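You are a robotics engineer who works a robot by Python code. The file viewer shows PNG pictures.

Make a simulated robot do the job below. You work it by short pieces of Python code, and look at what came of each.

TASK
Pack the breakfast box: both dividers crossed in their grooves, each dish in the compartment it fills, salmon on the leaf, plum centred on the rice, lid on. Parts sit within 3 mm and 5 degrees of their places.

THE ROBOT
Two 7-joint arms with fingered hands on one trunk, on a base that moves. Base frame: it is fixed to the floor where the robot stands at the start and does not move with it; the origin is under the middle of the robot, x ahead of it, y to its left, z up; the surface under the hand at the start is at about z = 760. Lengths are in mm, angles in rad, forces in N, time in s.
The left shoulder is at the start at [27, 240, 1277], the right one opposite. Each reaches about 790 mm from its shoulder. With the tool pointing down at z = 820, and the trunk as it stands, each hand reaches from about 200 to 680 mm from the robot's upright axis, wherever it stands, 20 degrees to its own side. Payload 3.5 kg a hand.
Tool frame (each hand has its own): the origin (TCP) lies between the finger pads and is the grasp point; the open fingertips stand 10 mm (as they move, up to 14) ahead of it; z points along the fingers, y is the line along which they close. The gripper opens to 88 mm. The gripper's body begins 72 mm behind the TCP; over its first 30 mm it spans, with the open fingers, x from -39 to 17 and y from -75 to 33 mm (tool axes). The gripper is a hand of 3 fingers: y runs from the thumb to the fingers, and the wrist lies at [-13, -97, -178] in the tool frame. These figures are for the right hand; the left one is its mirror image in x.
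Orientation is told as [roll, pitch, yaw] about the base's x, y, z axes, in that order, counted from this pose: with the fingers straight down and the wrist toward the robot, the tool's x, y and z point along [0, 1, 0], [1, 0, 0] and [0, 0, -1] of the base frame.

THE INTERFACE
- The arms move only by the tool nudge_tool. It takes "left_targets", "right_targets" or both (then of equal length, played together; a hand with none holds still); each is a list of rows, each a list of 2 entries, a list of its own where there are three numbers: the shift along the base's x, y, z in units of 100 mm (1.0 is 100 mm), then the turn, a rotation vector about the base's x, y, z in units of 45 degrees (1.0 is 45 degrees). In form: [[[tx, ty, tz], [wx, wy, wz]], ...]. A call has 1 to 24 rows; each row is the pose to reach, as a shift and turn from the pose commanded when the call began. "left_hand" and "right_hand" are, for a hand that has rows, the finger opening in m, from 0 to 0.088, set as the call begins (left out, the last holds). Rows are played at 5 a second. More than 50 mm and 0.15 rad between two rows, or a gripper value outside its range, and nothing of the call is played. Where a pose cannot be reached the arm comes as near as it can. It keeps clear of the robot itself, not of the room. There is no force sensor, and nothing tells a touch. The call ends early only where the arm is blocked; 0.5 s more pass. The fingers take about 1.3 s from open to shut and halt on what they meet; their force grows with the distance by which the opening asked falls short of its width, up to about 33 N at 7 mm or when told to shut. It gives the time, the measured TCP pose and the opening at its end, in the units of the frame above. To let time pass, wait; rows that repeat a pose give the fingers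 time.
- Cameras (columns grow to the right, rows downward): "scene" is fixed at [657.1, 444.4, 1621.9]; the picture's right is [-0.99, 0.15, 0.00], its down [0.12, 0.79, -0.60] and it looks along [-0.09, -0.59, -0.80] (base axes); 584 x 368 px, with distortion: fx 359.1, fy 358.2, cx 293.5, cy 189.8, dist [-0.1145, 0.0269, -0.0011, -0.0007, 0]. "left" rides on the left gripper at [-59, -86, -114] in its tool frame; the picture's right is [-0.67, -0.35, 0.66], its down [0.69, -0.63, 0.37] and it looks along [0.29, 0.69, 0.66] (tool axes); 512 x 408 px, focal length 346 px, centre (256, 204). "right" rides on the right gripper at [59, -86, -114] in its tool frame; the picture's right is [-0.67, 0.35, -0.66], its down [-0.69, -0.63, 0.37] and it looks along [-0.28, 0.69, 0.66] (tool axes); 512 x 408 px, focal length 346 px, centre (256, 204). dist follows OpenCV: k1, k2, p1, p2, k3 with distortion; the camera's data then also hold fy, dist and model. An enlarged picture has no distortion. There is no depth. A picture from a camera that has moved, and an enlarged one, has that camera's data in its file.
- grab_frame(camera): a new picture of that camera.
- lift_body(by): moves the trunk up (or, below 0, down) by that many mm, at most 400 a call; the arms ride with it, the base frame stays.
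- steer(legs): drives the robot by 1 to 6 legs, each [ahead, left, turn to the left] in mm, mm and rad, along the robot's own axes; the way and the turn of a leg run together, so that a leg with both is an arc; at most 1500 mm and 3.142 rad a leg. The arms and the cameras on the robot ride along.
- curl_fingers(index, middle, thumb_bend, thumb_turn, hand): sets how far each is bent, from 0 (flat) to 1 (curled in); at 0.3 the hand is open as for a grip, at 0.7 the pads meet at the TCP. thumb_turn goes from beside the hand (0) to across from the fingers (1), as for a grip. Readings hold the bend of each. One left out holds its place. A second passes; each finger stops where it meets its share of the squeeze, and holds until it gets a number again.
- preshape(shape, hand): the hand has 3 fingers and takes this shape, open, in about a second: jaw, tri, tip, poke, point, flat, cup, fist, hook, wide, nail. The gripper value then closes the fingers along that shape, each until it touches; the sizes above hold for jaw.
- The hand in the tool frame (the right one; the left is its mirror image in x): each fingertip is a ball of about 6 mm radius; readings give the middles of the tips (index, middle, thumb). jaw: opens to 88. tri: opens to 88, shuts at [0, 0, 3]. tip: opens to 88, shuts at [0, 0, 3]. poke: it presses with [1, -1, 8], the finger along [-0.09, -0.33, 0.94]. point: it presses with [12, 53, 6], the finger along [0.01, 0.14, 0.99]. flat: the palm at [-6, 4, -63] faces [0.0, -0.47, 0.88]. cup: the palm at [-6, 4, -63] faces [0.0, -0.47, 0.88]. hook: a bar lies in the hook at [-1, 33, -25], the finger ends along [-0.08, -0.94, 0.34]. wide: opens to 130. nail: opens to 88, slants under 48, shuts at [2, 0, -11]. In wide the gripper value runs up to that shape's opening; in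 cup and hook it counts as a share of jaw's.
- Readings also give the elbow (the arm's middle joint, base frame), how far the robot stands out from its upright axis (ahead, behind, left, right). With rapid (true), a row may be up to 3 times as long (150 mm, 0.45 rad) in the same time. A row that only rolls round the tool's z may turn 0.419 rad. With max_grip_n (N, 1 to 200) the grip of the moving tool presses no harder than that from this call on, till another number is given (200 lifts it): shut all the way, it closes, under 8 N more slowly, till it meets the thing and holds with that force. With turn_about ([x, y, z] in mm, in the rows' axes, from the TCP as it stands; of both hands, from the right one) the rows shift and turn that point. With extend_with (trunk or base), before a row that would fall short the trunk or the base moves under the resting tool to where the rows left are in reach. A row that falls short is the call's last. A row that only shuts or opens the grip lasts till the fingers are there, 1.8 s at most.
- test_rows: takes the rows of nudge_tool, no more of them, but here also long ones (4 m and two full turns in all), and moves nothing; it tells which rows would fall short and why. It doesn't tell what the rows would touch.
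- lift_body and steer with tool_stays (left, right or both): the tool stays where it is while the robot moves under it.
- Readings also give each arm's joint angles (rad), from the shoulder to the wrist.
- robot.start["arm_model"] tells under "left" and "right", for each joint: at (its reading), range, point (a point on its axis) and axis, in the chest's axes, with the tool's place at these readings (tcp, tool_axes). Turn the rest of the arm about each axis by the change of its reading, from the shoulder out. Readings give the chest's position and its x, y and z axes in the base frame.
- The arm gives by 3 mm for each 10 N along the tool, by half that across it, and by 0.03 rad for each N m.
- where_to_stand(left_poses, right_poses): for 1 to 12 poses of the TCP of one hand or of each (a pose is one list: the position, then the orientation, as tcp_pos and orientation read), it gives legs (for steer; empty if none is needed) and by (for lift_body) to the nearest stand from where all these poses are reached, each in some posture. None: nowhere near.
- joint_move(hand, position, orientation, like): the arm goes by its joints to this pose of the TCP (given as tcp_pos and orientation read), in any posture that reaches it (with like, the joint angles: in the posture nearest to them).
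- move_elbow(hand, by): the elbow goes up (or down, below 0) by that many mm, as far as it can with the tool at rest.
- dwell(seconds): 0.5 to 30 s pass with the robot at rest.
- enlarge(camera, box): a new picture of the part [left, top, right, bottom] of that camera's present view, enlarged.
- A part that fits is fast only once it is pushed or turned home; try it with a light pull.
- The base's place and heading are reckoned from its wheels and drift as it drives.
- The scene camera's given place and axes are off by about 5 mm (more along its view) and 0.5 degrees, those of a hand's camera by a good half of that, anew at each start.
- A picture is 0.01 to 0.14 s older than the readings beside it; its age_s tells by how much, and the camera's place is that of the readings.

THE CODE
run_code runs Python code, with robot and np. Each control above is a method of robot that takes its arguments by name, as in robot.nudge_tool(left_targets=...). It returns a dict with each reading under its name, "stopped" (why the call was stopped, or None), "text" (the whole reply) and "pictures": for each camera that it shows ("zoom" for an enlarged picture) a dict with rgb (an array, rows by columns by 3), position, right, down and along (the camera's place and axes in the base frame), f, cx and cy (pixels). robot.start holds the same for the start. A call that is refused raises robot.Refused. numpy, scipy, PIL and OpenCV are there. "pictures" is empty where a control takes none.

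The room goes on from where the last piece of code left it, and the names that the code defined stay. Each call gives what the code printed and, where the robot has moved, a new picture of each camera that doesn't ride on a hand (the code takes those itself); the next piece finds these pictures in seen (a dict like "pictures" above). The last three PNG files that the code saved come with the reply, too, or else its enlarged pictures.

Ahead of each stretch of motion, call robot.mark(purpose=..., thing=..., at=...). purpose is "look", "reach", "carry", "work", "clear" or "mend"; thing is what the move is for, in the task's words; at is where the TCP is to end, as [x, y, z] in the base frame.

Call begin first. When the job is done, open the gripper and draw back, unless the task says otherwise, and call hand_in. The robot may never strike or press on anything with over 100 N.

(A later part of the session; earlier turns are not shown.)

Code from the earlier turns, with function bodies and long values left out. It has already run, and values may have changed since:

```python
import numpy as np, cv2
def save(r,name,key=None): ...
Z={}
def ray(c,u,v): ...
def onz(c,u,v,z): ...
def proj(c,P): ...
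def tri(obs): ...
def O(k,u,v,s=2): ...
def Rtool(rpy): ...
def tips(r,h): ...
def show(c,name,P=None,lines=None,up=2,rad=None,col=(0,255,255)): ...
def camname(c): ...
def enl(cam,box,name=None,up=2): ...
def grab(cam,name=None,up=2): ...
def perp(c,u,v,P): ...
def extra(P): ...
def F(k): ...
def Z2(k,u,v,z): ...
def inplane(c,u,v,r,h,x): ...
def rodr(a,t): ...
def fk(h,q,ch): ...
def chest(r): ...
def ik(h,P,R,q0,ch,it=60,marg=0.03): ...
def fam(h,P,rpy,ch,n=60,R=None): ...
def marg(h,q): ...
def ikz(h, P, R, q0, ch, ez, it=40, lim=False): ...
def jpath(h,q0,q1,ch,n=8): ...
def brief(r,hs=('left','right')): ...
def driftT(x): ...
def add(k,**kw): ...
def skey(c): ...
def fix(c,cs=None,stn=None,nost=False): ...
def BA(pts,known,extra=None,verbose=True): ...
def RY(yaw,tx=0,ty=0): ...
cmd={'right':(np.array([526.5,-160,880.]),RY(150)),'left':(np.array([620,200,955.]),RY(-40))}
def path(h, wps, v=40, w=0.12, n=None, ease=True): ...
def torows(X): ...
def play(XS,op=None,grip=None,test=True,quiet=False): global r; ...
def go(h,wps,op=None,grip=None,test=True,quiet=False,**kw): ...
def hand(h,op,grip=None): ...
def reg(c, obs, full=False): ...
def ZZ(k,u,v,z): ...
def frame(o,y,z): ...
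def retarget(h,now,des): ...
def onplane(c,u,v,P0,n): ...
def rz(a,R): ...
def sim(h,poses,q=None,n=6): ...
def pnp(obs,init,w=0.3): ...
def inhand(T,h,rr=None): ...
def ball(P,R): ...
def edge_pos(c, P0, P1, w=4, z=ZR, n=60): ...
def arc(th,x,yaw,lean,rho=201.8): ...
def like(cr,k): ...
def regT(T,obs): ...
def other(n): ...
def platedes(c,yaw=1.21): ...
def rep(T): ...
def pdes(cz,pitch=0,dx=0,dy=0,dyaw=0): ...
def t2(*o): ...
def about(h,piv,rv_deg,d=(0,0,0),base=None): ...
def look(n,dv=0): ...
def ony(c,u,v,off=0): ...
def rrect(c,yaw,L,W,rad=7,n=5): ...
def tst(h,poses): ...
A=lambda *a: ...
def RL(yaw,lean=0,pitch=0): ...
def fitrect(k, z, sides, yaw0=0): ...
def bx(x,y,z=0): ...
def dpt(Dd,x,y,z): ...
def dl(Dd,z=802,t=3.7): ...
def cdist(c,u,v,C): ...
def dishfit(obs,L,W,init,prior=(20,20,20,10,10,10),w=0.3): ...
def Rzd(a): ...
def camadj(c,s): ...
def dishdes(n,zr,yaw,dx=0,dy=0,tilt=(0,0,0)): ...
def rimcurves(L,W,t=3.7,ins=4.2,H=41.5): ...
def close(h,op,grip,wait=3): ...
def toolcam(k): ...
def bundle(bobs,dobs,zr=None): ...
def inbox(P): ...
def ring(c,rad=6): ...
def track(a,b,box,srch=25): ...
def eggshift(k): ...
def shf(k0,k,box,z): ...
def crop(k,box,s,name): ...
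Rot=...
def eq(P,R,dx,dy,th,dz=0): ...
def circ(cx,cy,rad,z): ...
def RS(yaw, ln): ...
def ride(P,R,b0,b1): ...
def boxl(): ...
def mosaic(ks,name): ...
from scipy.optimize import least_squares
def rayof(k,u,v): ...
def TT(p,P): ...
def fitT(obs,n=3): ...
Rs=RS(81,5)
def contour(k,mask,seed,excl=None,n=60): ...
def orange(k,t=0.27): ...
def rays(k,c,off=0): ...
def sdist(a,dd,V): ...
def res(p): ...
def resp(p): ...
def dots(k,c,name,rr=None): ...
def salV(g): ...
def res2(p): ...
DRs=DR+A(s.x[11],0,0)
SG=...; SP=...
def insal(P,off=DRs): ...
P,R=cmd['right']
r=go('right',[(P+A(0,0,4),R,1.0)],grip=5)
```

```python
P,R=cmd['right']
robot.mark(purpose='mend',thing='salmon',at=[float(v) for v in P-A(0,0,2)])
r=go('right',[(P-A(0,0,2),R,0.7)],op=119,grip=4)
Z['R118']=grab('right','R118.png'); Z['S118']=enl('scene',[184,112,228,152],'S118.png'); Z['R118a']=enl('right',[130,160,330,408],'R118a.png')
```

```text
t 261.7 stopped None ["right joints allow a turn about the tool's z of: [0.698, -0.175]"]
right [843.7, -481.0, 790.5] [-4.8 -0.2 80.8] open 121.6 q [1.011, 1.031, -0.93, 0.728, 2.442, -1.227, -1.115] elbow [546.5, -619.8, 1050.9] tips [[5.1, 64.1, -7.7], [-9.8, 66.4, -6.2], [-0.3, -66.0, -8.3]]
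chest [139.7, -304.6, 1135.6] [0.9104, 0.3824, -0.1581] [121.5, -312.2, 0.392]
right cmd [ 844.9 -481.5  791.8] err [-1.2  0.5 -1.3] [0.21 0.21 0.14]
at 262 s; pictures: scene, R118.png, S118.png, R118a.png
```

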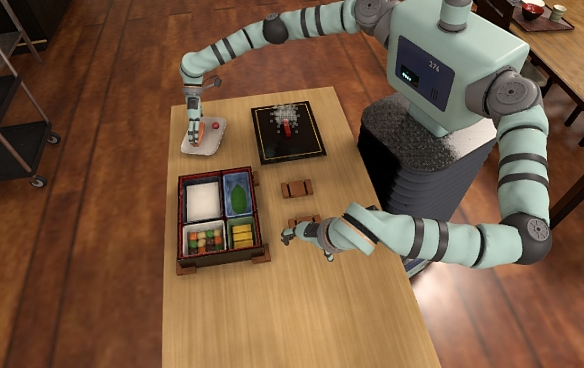

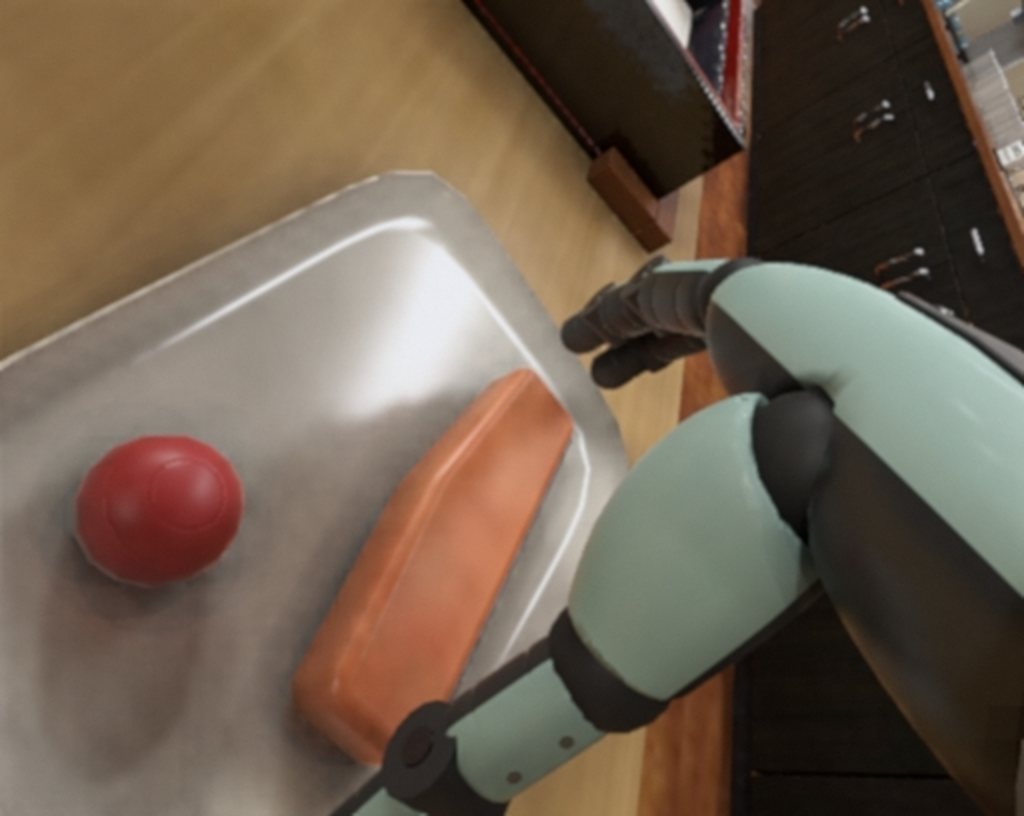

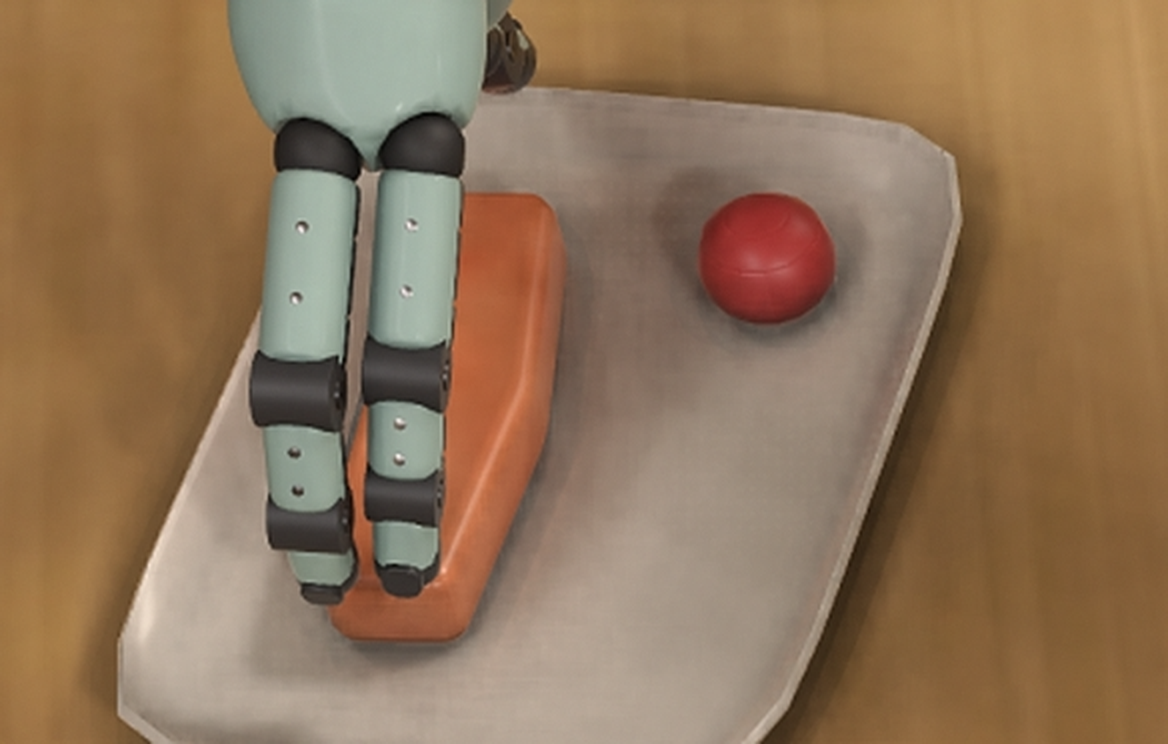

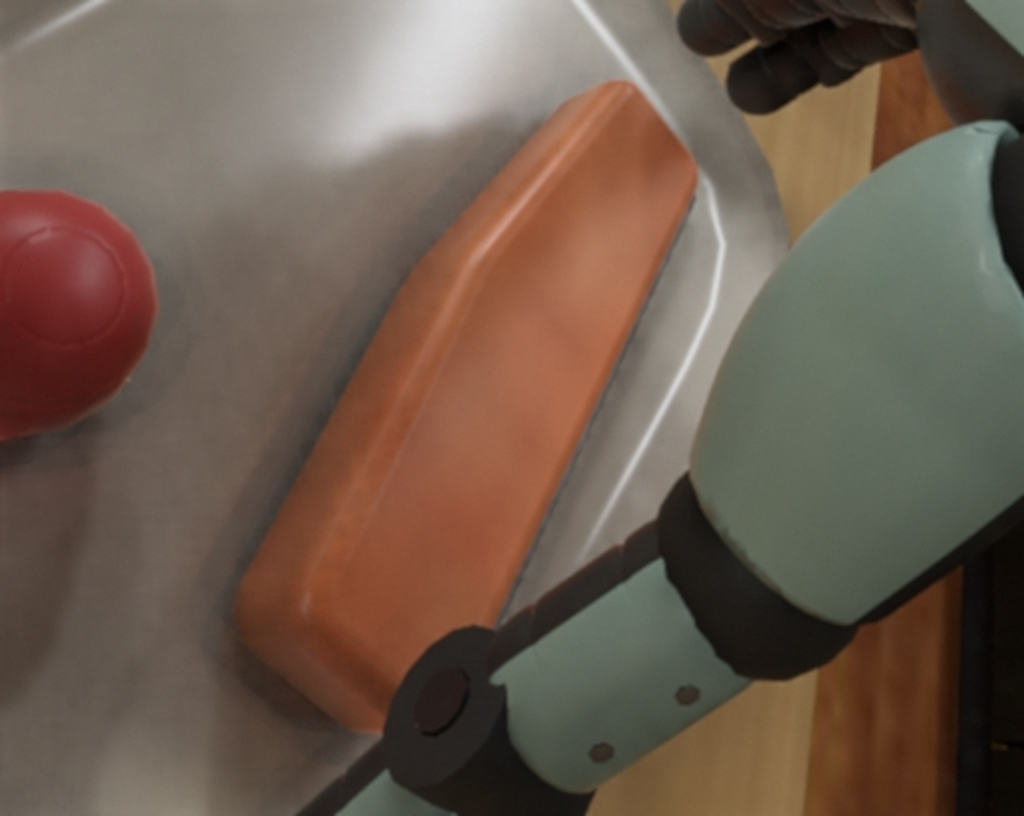

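```python
def salfit(views,init,fixz=True,full=False):
    RR=[rays(k,c,off) for k,c,off in views]
    def mk(p):
        if full: return p[:3],Rot.from_rotvec(np.radians([p[4],p[5],0])).as_matrix()@Rzd(p[3])
        return A(p[0],p[1],init[2] if fixz else p[2]),Rzd(p[3])
    def f(p):
        o,Q=mk(p); V=salV(SG)@Q.T+o
        return np.concatenate([sdist(a,dd,V)-SG[6] for a,dd in RR]+[[1e-3*(p[2]-init[2])]])
    x0=np.r_[init,0,0] if full else np.array(init,float)
    t=least_squares(f,x0,loss='soft_l1',f_scale=0.3); print('fit',t.x.round(2),'res',np.abs(f(t.x)).mean().round(2),np.abs(f(t.x)).max().round(2)); return t.x
cR=contour('R118a',orange('R118a',0.22),(500,400),lambda u,v:(u>370)&(v>600))
cS=contour('S118',orange('S118',0.25),(500,350),lambda u,v:(u<470)&(v<612),40)
pR=salfit([('R118a',cR,0)],SP+np.r_[DRs,0]); pR2=salfit([('R118a',cR,0)],SP+np.r_[DRs,0],fixz=False); pS=salfit([('S118',cS,0)],SP)
print(pR[:2]-pS[:2])
```

```text
fit [ 845.36 -474.44  775.15  -10.11] res 0.29 1.94
fit [ 844.57 -475.18  776.46  -10.12] res 0.22 1.5
fit [ 844.31 -477.12  775.15  -10.41] res 0.14 0.53
[1.04393784 2.67634983]
at 262 s; pictures: none, as the robot has not moved
```

```python
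SP=np.array([844.3,-477.1,775.15,-10.25]); DRs=A(0.7,2.3,0)
Rs3=Rzd(-1.45)@Rs
Pg=A(845.5+1.0,-474.8-0.2,775.2)
robot.mark(purpose='reach',thing='salmon',at=[float(v) for v in Pg])
r=go('right',[(Pg+A(0,0,10),Rs3,6),(Pg,Rs3,6)])
print([insal(t) for t in tips(r,'right')])
close('right',88,4,wait=6)
print([insal(t) for t in tips(r,'right')])
Z['R119']=grab('right','R119.png'); Z['S119']=enl('scene',[184,112,228,152],'S119.png')
```

```text
t 263.1 stopped None ["right joints allow a turn about the tool's z of: [0.524, 0.0]"]
right [846.2, -474.1, 774.9] [-4.6 -0.2 80.1] open 121.6 q [1.016, 0.97, -0.925, 0.646, 2.431, -1.22, -1.147] elbow [549.8, -600.1, 1042.0] tips [[5.1, 64.1, -7.7], [-9.8, 66.4, -6.2], [-0.3, -66.0, -8.3]]
chest [139.6, -304.6, 1135.6] [0.9104, 0.3824, -0.158] [121.5, -312.2, 0.392]
right cmd [ 846.5 -475.   775.2] err [-0.3  0.9 -0.3] [0.29 0.31 0.55]
[array([-5. , 65.3,  7.3]), array([10. , 67.6,  7. ]), array([  1.1, -64.8,   7.8])]
t 264.9 stopped None ["right joints allow a turn about the tool's z of: [0.524, 0.0]"]
right [844.9, -473.8, 775.5] [-4.6 -0.5 80. ] open 100.9 q [1.016, 0.97, -0.923, 0.646, 2.433, -1.22, -1.147] elbow [553.5, -604.1, 1041.7] tips [[5.4, 52.4, -0.5], [-8.8, 52.1, 2.1], [-0.3, -60.0, -3.9]]
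chest [139.3, -304.4, 1135.6] [0.9104, 0.3824, -0.1578] [121.5, -312.2, 0.392]
right cmd [ 846.5 -475.   775.2] err [-1.6  1.2  0.3] [0.52 0.33 0.49]
[array([-5.9, 53.7,  0.8]), array([ 8.5, 53.4, -0.6]), array([  0.1, -58.7,   3.8])]
at 265 s; pictures: scene, R119.png, S119.png
```

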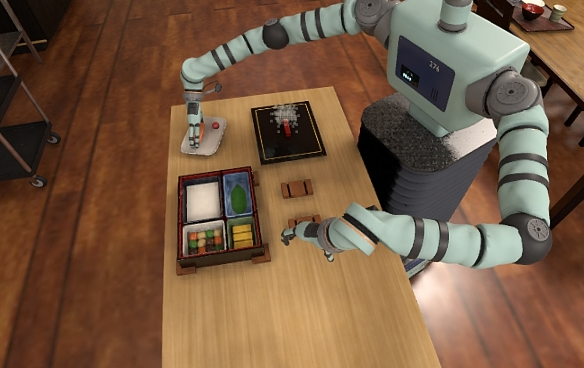

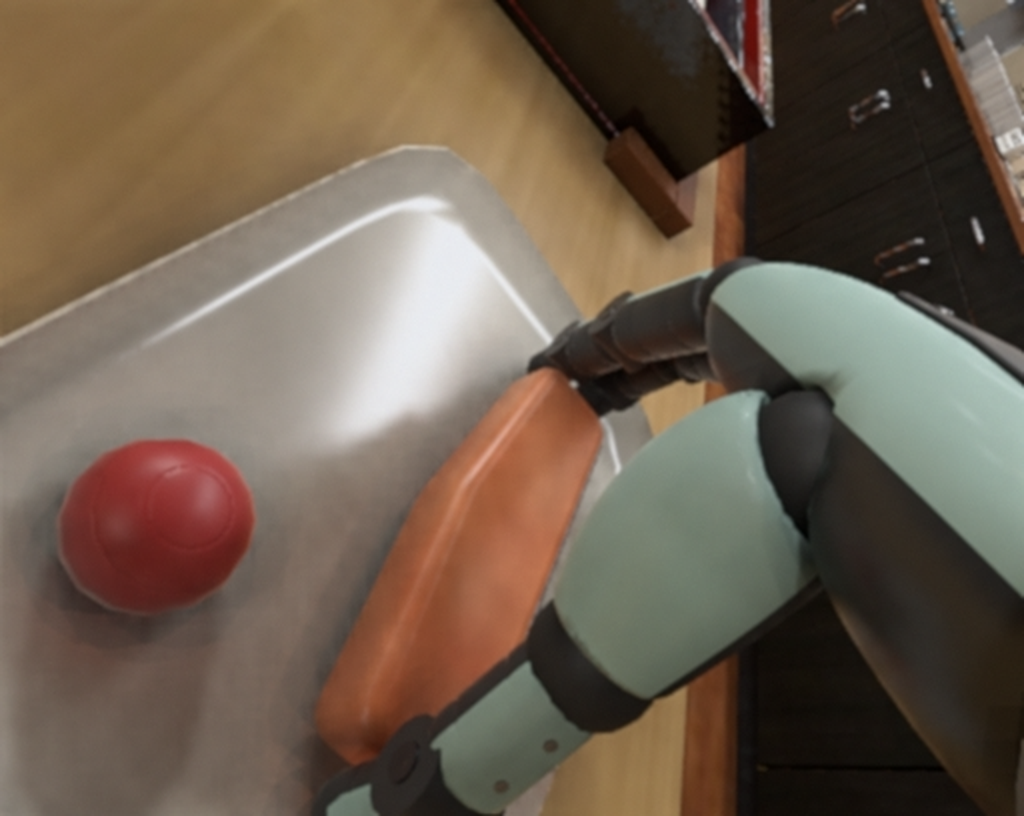

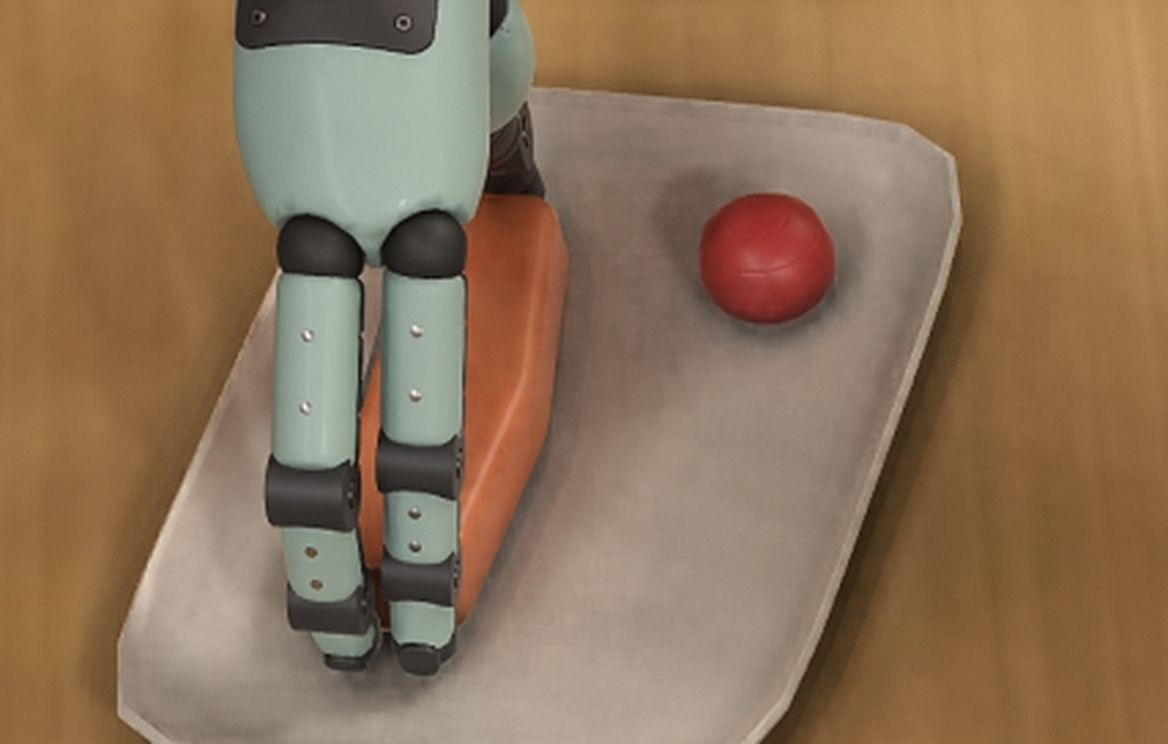

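```python
robot.mark(purpose='carry',thing='salmon',at=[725,-179,787])
P,R=cmd['right']
r=go('right',[(P+A(0,0,14),R,5)])
Z['R120']=grab('right','R120.png'); Z['S120']=enl('scene',[184,112,228,152],'S120.png')
```

```text
t 265.9 stopped None ["right joints allow a turn about the tool's z of: [0.524, -0.175]"]
right [846.0, -474.8, 789.7] [-4.8 -0.1 80.1] open 95.4 q [1.019, 1.009, -0.925, 0.707, 2.423, -1.22, -1.101] elbow [547.1, -611.9, 1048.7] tips [[5.3, 51.8, 1.8], [-9.1, 48.4, 3.7], [0.1, -58.2, -2.8]]
chest [139.7, -304.6, 1135.6] [0.9104, 0.3825, -0.158] [121.5, -312.2, 0.392]
right cmd [ 846.5 -475.   789.2] err [-0.5  0.2  0.5] [0.16 0.22 0.55]
at 266 s; pictures: scene, R120.png, S120.png
```

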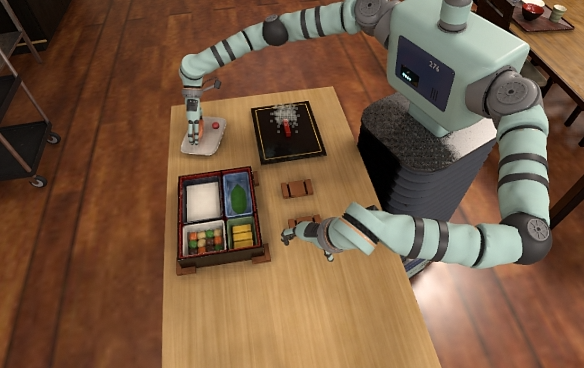

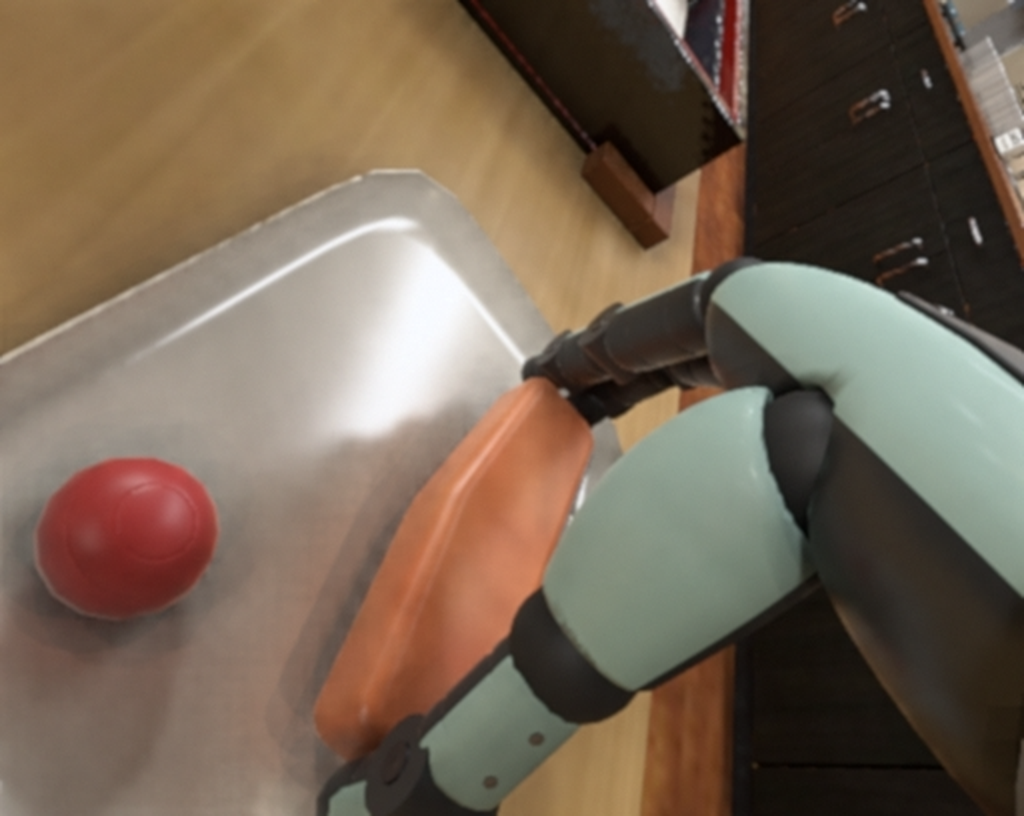

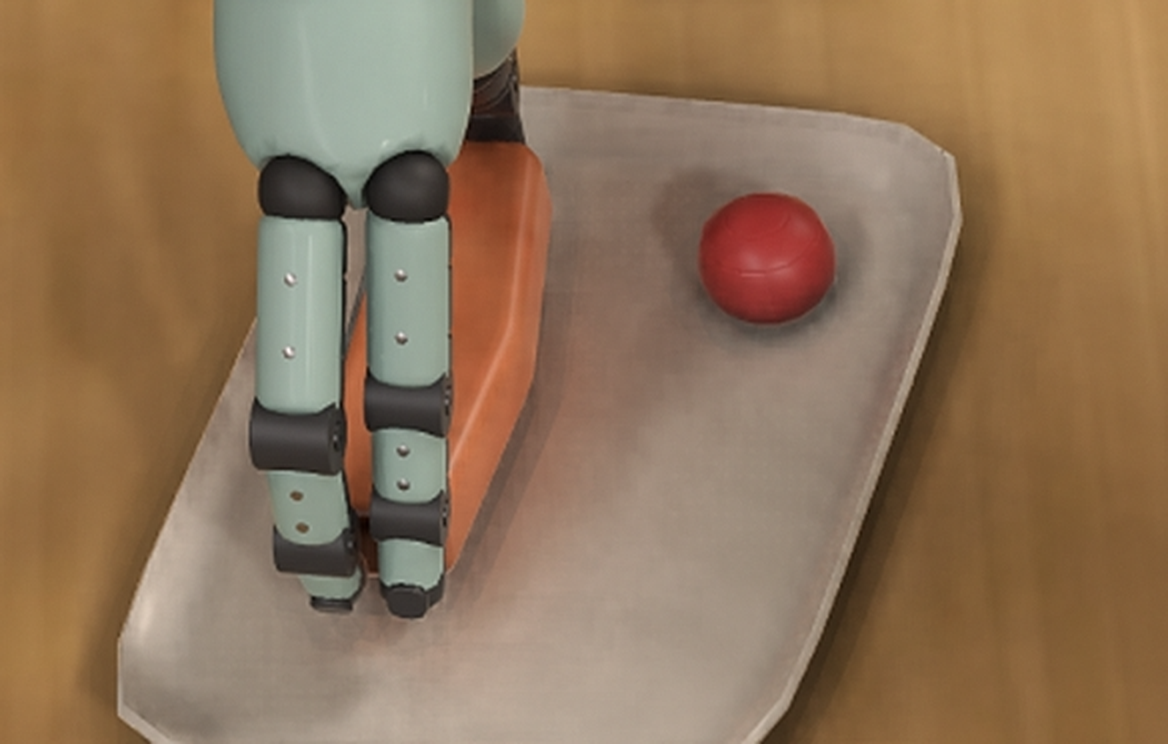

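```python
q=robot.grab_frame(camera='right'); print({k:v for k,v in q.items() if k.startswith('right') or k=='time'})
Z['R121']=grab('right','R121.png'); print(track(Z['R120'],Z['R121'],(480,340,640,460)),track(Z['R120'],Z['R121'],(300,660,440,800)))
Z['R121a']=enl('right',[130,160,330,408],'R121a.png')
```

```text
{}
(np.float64(-0.01177295297384262), np.float64(-0.019169073551893234), np.float32(0.99984694)) (np.float64(-0.011421149596571922), np.float64(0.004109614994376898), np.float32(0.9992844))
at 266 s; pictures: R121.png, R121a.png
```

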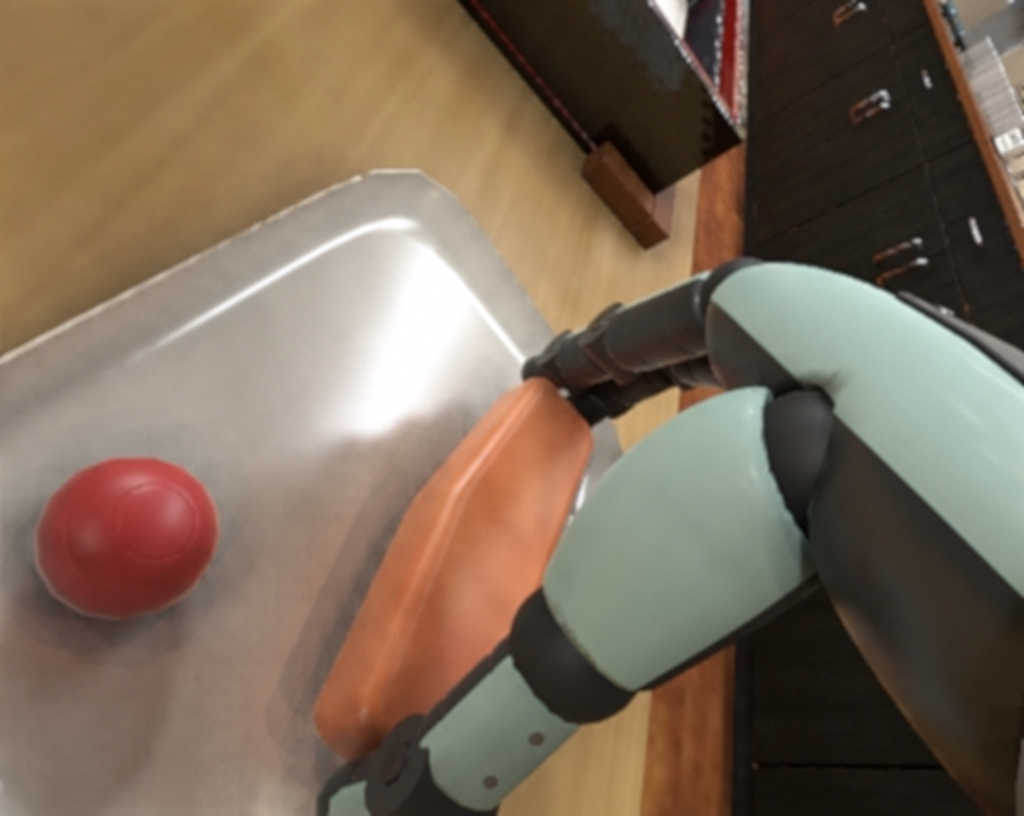

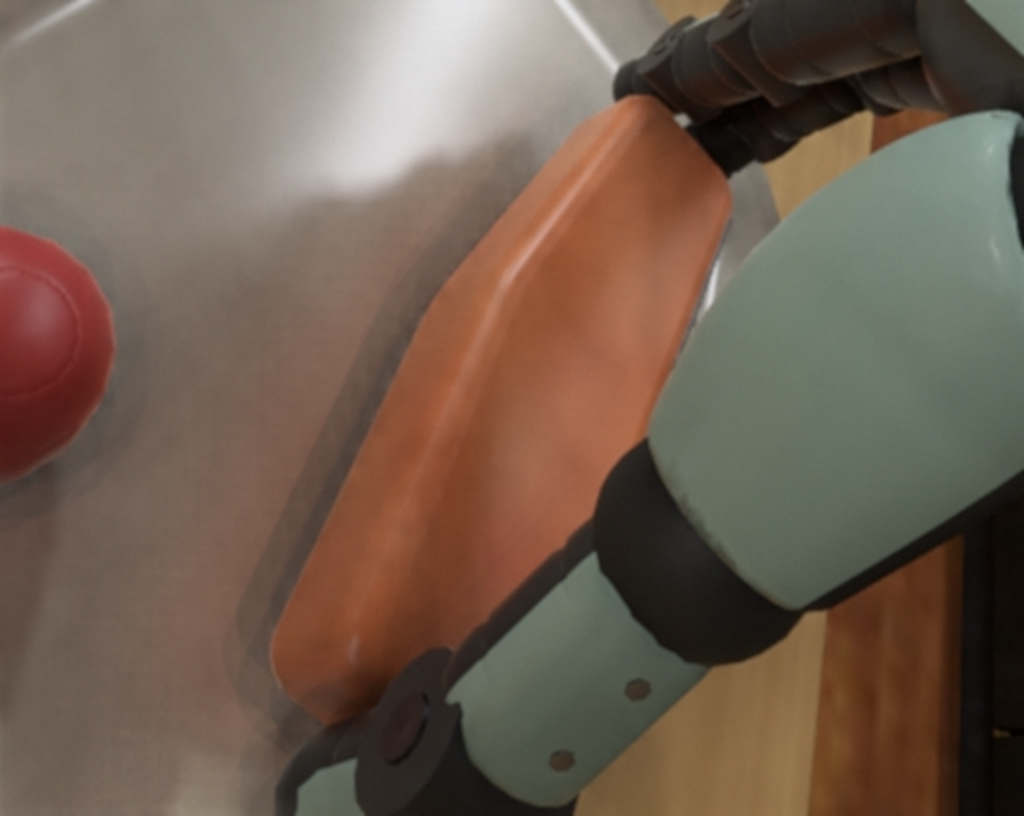

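```python
def salfit2(views,init,tw=0.05):
    RR=[rays(k,c,off) for k,c,off in views]
    def f(p):
        Q=Rot.from_rotvec(np.radians([p[4],p[5],0])).as_matrix()@Rzd(p[3]); V=(salV(SG)*[p[7],p[6],p[7]])@Q.T+p[:3]
        return np.concatenate([sdist(a,dd,V)-SG[6] for a,dd in RR]+[tw*p[4:6]])
    t=least_squares(f,np.r_[init,0,0,1,1],loss='soft_l1',f_scale=0.3); print('fit',t.x.round(2),'res',np.abs(f(t.x)).mean().round(2),np.abs(f(t.x)).max().round(2)); return t.x
cR=contour('R121a',orange('R121a',0.22),(500,400),lambda u,v:((u>345)&(v>600))|((u>560)&(v>320)))
cS=contour('S120',orange('S120',0.25),(490,300),lambda u,v:(u<475),25)
p=salfit2([('R121a',cR,DRs),('S120',cS,0)],SP+[0,0,14,0])
Pm=np.array(r['right_tcp_pos']); Rm=Rtool(r['right_orientation'])
print('in hand',(Rm.T@(p[:3]+DRs-Pm)).round(1))
P,R=cmd['right']
r=go('right',[(P+A(-6,14,52),R,14)])
Z['R122']=grab('right','R122.png'); print(track(Z['R121'],Z['R122'],(440,380,600,520)),track(Z['R121'],Z['R122'],(330,660,440,760)))
```

```text
fit [ 833.91 -464.64  806.45   -5.02   16.45  -17.12    1.29    0.65] res 2.5 11.3
in hand [ 11.9  10.4 -17.8]
t 267.0 stopped None ["right joints allow a turn about the tool's z of: [0.524, -0.349]"]
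right [839.8, -460.8, 842.2] [-4.8 -0.1 80.1] open 93.2 q [1.068, 1.148, -0.991, 0.948, 2.419, -1.183, -0.935] elbow [549.4, -637.7, 1081.6] tips [[5.0, 48.9, 2.3], [-8.9, 46.8, 2.5], [-0.2, -55.1, -1.3]]
chest [141.9, -305.2, 1134.5] [0.9102, 0.3824, -0.1589] [121.5, -312.2, 0.392]
right cmd [ 840.5 -461.   841.2] err [-0.7  0.2  1. ] [0.16 0.22 0.55]
(np.float64(-5.722344309091568), np.float64(5.570326209068298), np.float32(0.8814911)) (np.float64(0.009884152561426163), np.float64(-11.71873626112938), np.float32(0.94460136))
at 267 s; pictures: scene, R122.png
```

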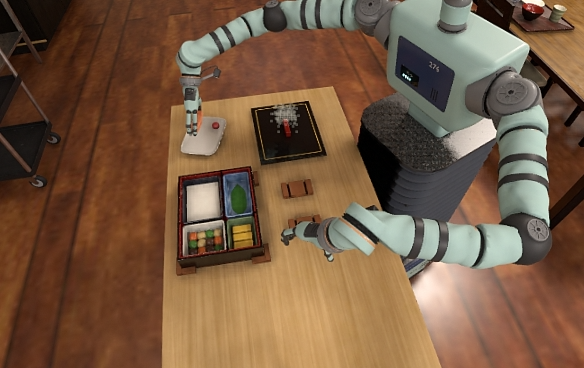

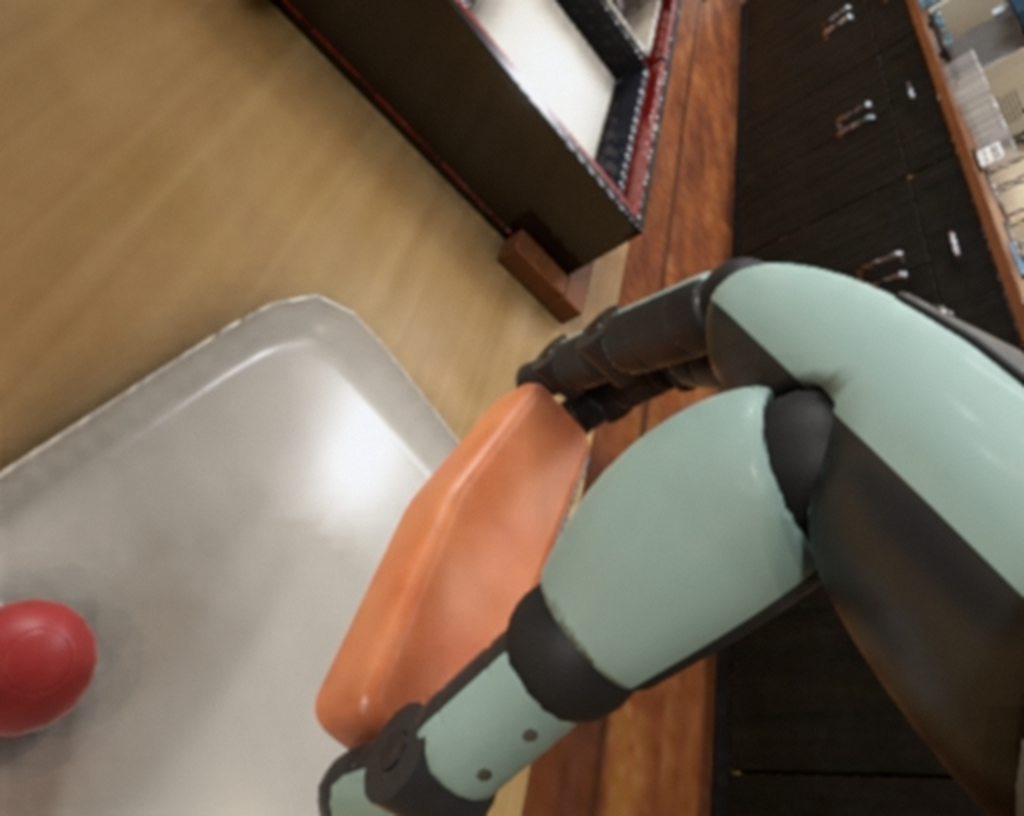

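```python
P,R=cmd['right']
r=go('right',[(P+A(-8,16,0),R,5)],op=93)
Z['R123']=grab('right','R123.png'); print(r['right_bend'])
```

```text
t 268.4 stopped None ["right joints allow a turn about the tool's z of: [0.524, -0.524]"]
right [831.4, -443.9, 839.4] [-4.6 -0.3 80.1] open 92.4 q [1.063, 1.159, -1.0, 1.03, 2.375, -1.133, -0.885] elbow [546.5, -641.4, 1082.6] tips [[4.7, 50.8, 1.9], [-9.3, 52.2, 2.5], [0.1, -53.3, 0.0]]
chest [142.0, -305.2, 1134.5] [0.9102, 0.3824, -0.159] [121.5, -312.2, 0.392]
right cmd [ 832.5 -445.   841.2] err [-1.1  1.1 -1.8] [0.35 0.3  0.55]
[0.3, 0.29, 0.36, 0.97]
at 268 s; pictures: scene, R123.png
```

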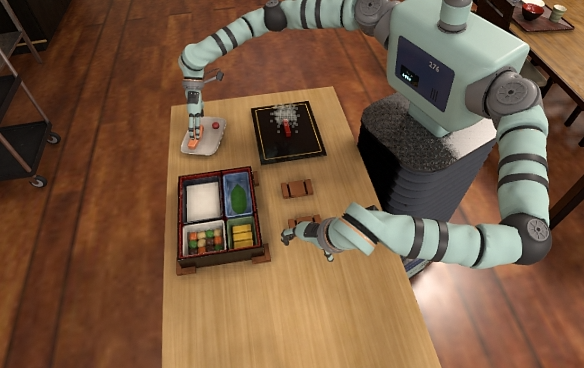

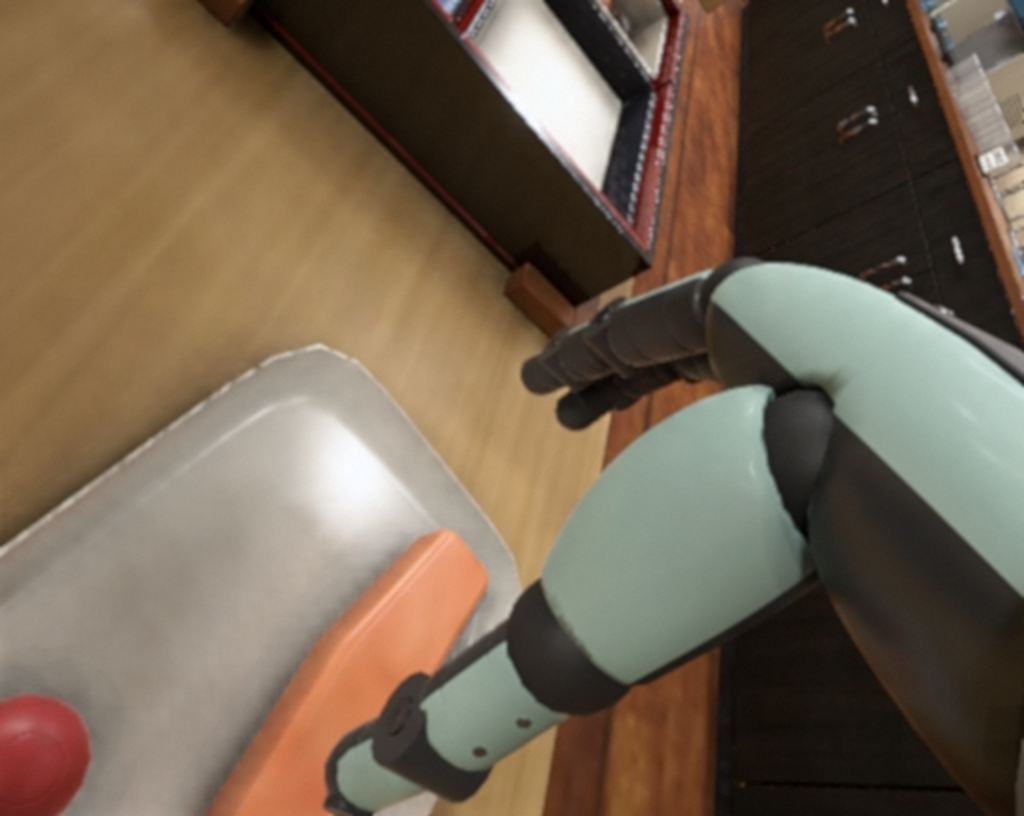

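```python
Z['S124']=enl('scene',[184,112,228,152],'S124.png'); Z['R124a']=enl('right',[80,240,290,408],'R124a.png')
cR=contour('R124a',orange('R124a',0.22),(600,400),lambda u,v:((u>370)&(v>470)&(u+0*v>0)&(v>1.0*(1000-u)*0.62+230))|((u>700)&(v>380)))
dots('R124a',cR,'R124a.png')
```

```text
at 268 s; pictures: S124.png, R124a.png
```

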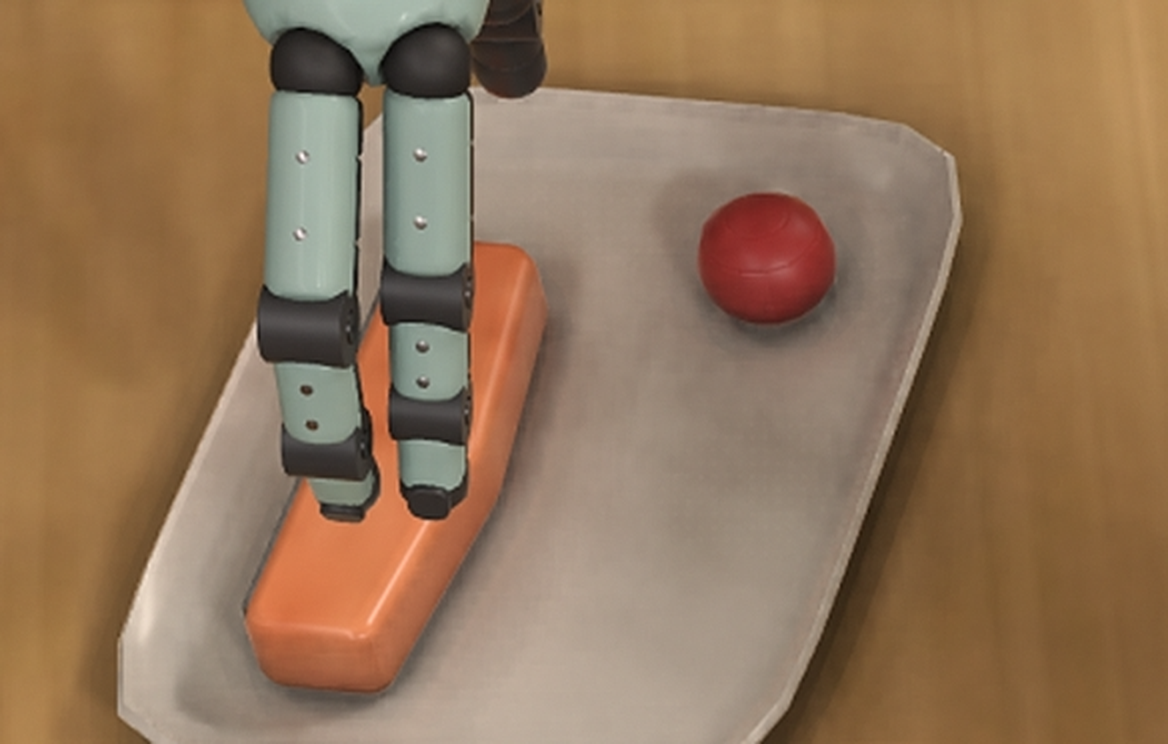

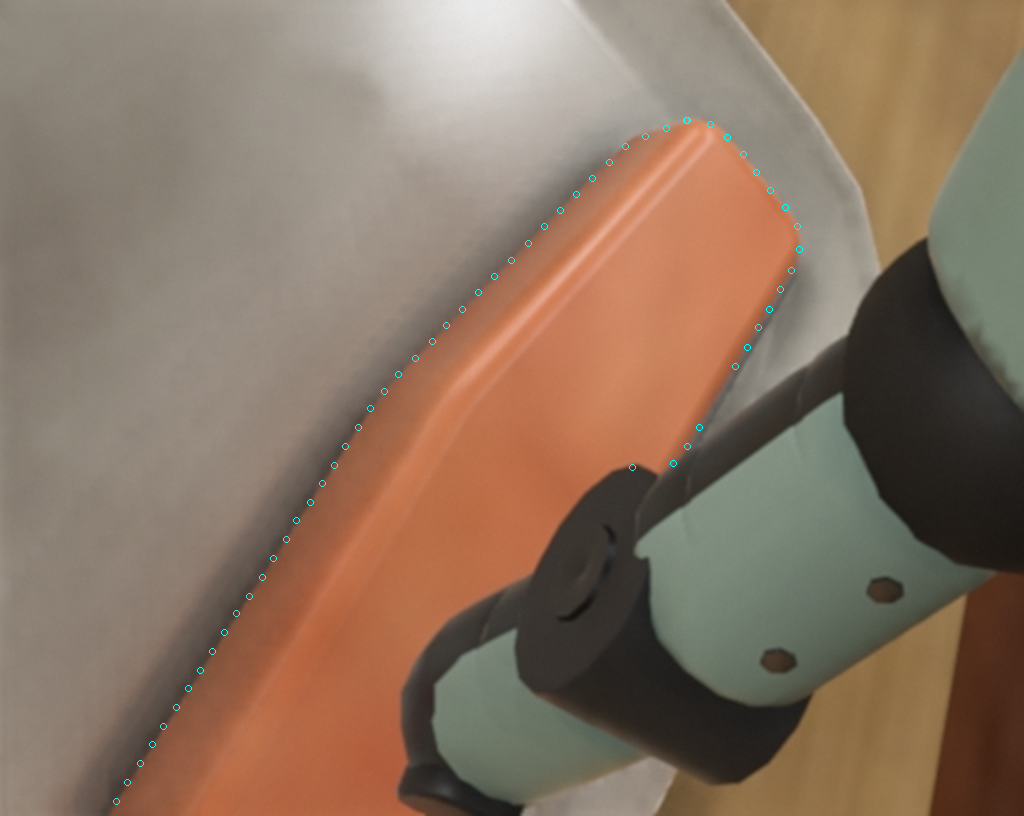

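```python
cR=cR[~((cR[:,0]>600)&(cR[:,1]>440))]
cS=contour('S124',orange('S124',0.25),(350,570),lambda u,v:(u<480)&(v<530),40)
pS=salfit([('S124',cS,0)],[852,-462,775.15,-15]); pR=salfit([('R124a',cR,0)],pS); print(pR[:2]-pS[:2])
SP=np.array([pS[0],pS[1],775.15,(pS[3]+pR[3])/2])
print('floor edge',[(Rzd(-SP[3])@(ZZ('R113',u,v,765.5)-DRs-SP[:3])).round(0)[:2] for u,v in [(345,292),(420,370),(480,445),(497,475),(510,510),(470,590)]])
print('rim',[(Rzd(-SP[3])@(ZZ('S124',u,v,774)-SP[:3])).round(0)[:2] for u,v in [(118,640),(118,710),(160,742),(200,450)]])
o=t2((Z['S113'],213,600),(Z['R113'],546,470)); print(o); o=t2((Z['S113'],650,670),(Z['R113'],366,250)); print(o)
sim('right',[(A(pR[0],pR[1],775),RS(90+SP[3],5))])
```

```text
fit [ 852.46 -465.72  775.15  -16.21] res 0.2 0.66
fit [ 851.9  -461.85  775.15  -16.32] res 0.09 0.47
[-0.56005992  3.87051113]
floor edge [array([-70.,  53.]), array([-34.,  59.]), array([ 1., 60.]), array([14., 58.]), array([26., 53.]), array([30., 17.])]
rim [array([40., 50.]), array([34., 66.]), array([24., 73.]), array([40.,  1.])]
(array([ 900.1, -395.5,  770.8]), [1.6, 1.6])
(array([ 802.4, -365.7,  762.7]), [2.0, 2.0])
right [ 852. -462.  775.] q [ 1.02  0.99 -0.98  0.73  2.37 -1.07 -1.03] e 0.0 elbow [ 554. -606. 1043.] minz 1043 marg 0.49
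at 268 s; pictures: none, as the robot has not moved
```

```python
def RS2(yaw,ln,pit):
    R=RS(yaw,ln); return Rot.from_rotvec(np.radians(-pit)*R[:,0]).as_matrix()@R if (Rot.from_rotvec(np.radians(-5)*R[:,0]).as_matrix()@R)[2,1]<0 else Rot.from_rotvec(np.radians(pit)*R[:,0]).as_matrix()@R
Rs4=RS2(90+SP[3]-0.45,5,-2.3); print('y axis z (fingers higher if >0):',Rs4[2,1])
assert Rs4[2,1]>0
DRs=A(0.2,3.0,0)
Pg=SP[:3]+DRs+Rzd(SP[3])@A(0.8,0.8,0)+A(0.7,-0.6,0); Pg[2]=774.6
robot.mark(purpose='mend',thing='salmon',at=[float(v) for v in Pg])
r=go('right',[(Pg+A(0,0,28),Rs4,16),(Pg,Rs4,9)],op=115,grip=3)
print([insal(t) for t in tips(r,'right')])
Z['R125']=grab('right','R125.png'); Z['S125']=enl('scene',[182,116,226,156],'S125.png')
```

```text
y axis z (fingers higher if >0): 0.03997907894585392
t 270.5 stopped None ["right joints allow a turn about the tool's z of: [0.524, -0.175]"]
right [853.8, -463.8, 774.5] [-4.7 -2.2 74. ] open 114.2 q [1.0, 0.977, -0.923, 0.7, 2.395, -1.098, -1.075] elbow [549.0, -607.7, 1040.3] tips [[4.8, 63.2, -6.2], [-9.9, 63.4, -5.0], [1.1, -63.2, -6.9]]
chest [141.8, -305.3, 1134.5] [0.9103, 0.3824, -0.1588] [121.5, -312.2, 0.392]
right cmd [ 854.3 -462.8  774.6] err [-0.5 -1.  -0.1] [0.03 0.31 0.55]
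[array([-4.9, 63. ,  7.6]), array([ 9.9, 63.3,  7.6]), array([ -0.6, -63.3,   3.7])]
at 270 s; pictures: scene, R125.png, S125.png
```

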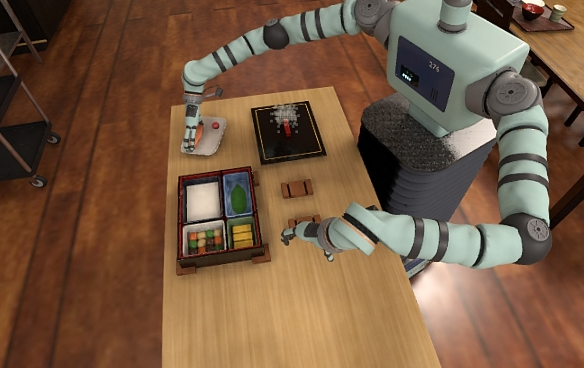

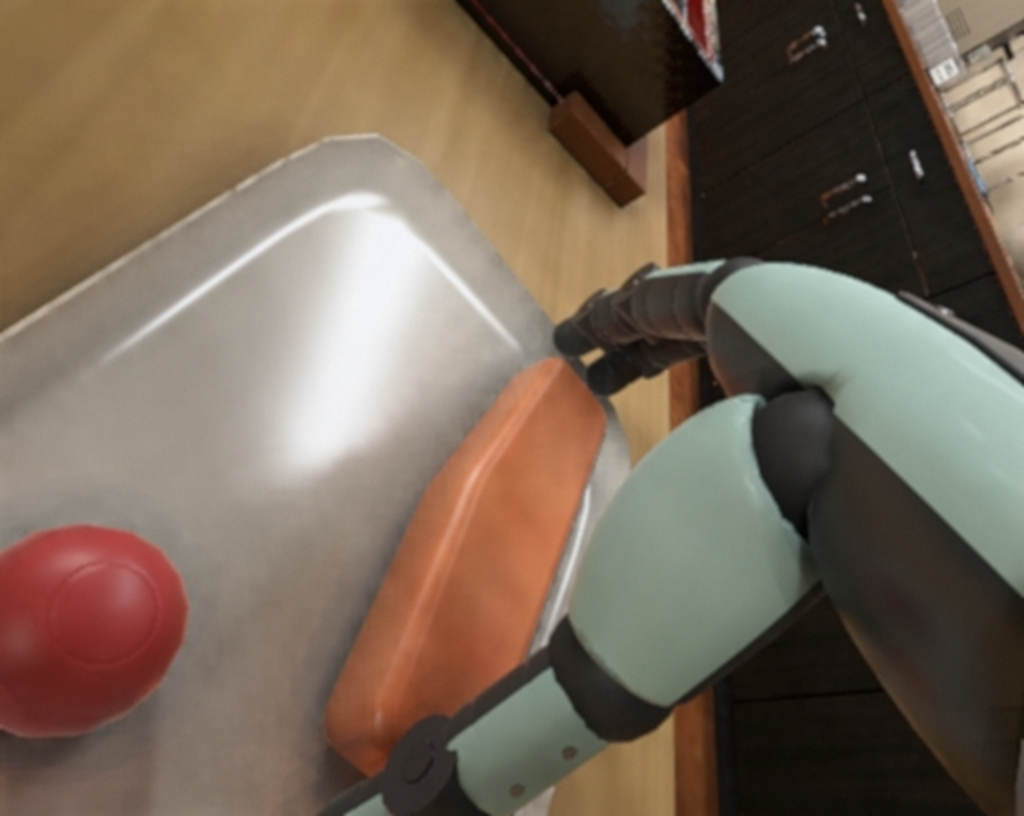

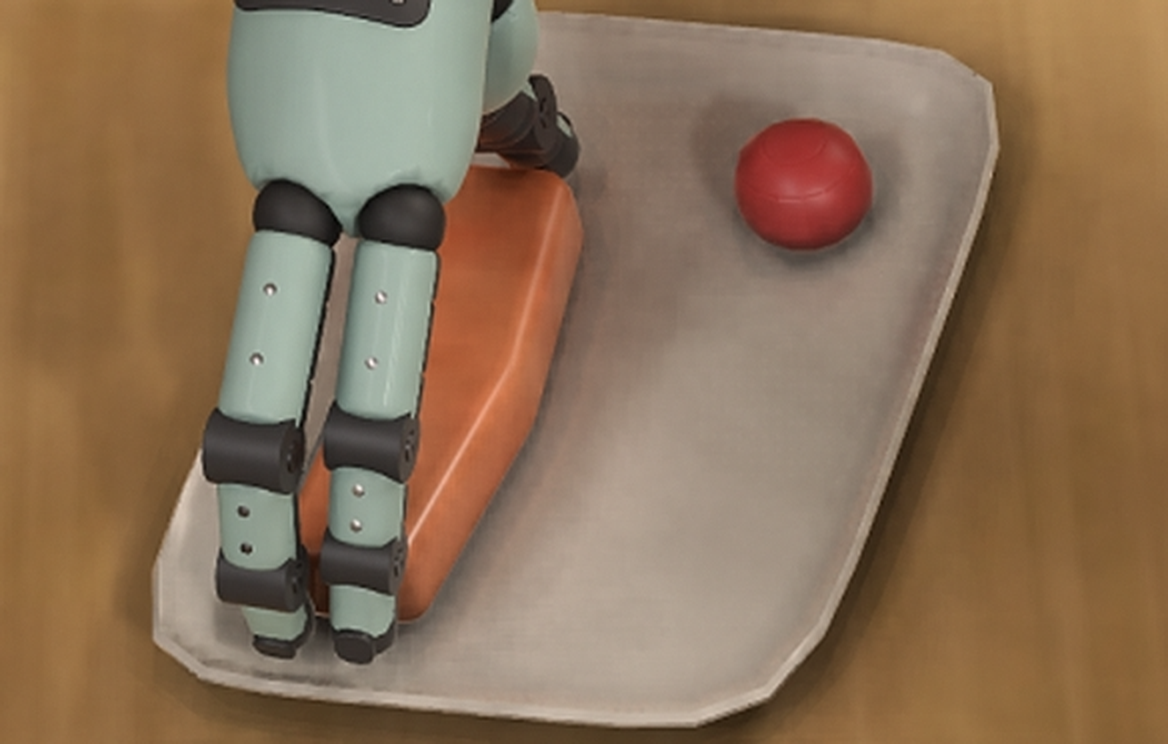

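```python
P,R=cmd['right']
r=go('right',[(P-A(0,0,1.0),R,0.11)],op=95,grip=3)
print([insal(t) for t in tips(r,'right')])
Z['R126']=grab('right','R126.png')
robot.mark(purpose='carry',thing='salmon',at=[725,-179,787])
r=go('right',[(P+A(0,0,16),R,3.5)])
Z['R127']=grab('right','R127.png'); Z['S127']=enl('scene',[182,116,226,156],'S127.png')
```

```text
t 272.8 stopped None ["right joints allow a turn about the tool's z of: [0.524, -0.175]"]
right [853.4, -461.4, 774.9] [-4.7 -2.4 73.9] open 99.3 q [0.998, 0.979, -0.922, 0.707, 2.395, -1.093, -1.073] elbow [547.5, -606.6, 1039.4] tips [[5.5, 53.7, -0.4], [-8.1, 53.4, 0.7], [-0.4, -56.9, -3.3]]
chest [141.6, -305.2, 1134.5] [0.9103, 0.3824, -0.1586] [121.5, -312.2, 0.392]
right cmd [ 854.3 -462.8  773.6] err [-0.9  1.4  1.3] [0.2  0.26 0.44]
[array([-6., 56.,  2.]), array([ 7.7, 55.7,  2. ]), array([ -0. , -54.7,   0.7])]
t 274.2 stopped None ["right joints allow a turn about the tool's z of: [0.524, -0.175]"]
right [854.1, -461.9, 791.4] [-4.6 -2.2 73.9] open 98.1 q [1.005, 1.023, -0.925, 0.773, 2.381, -1.096, -1.019] elbow [549.0, -616.3, 1046.3] tips [[5.2, 54.1, 0.6], [-9.1, 51.6, 2.0], [-0.1, -54.6, -2.4]]
chest [142.0, -305.3, 1134.5] [0.9102, 0.3824, -0.159] [121.5, -312.2, 0.392]
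right cmd [ 854.3 -462.8  790.6] err [-0.2  0.9  0.8] [0.05 0.36 0.44]
at 274 s; pictures: scene, R126.png, R127.png, S127.png
```

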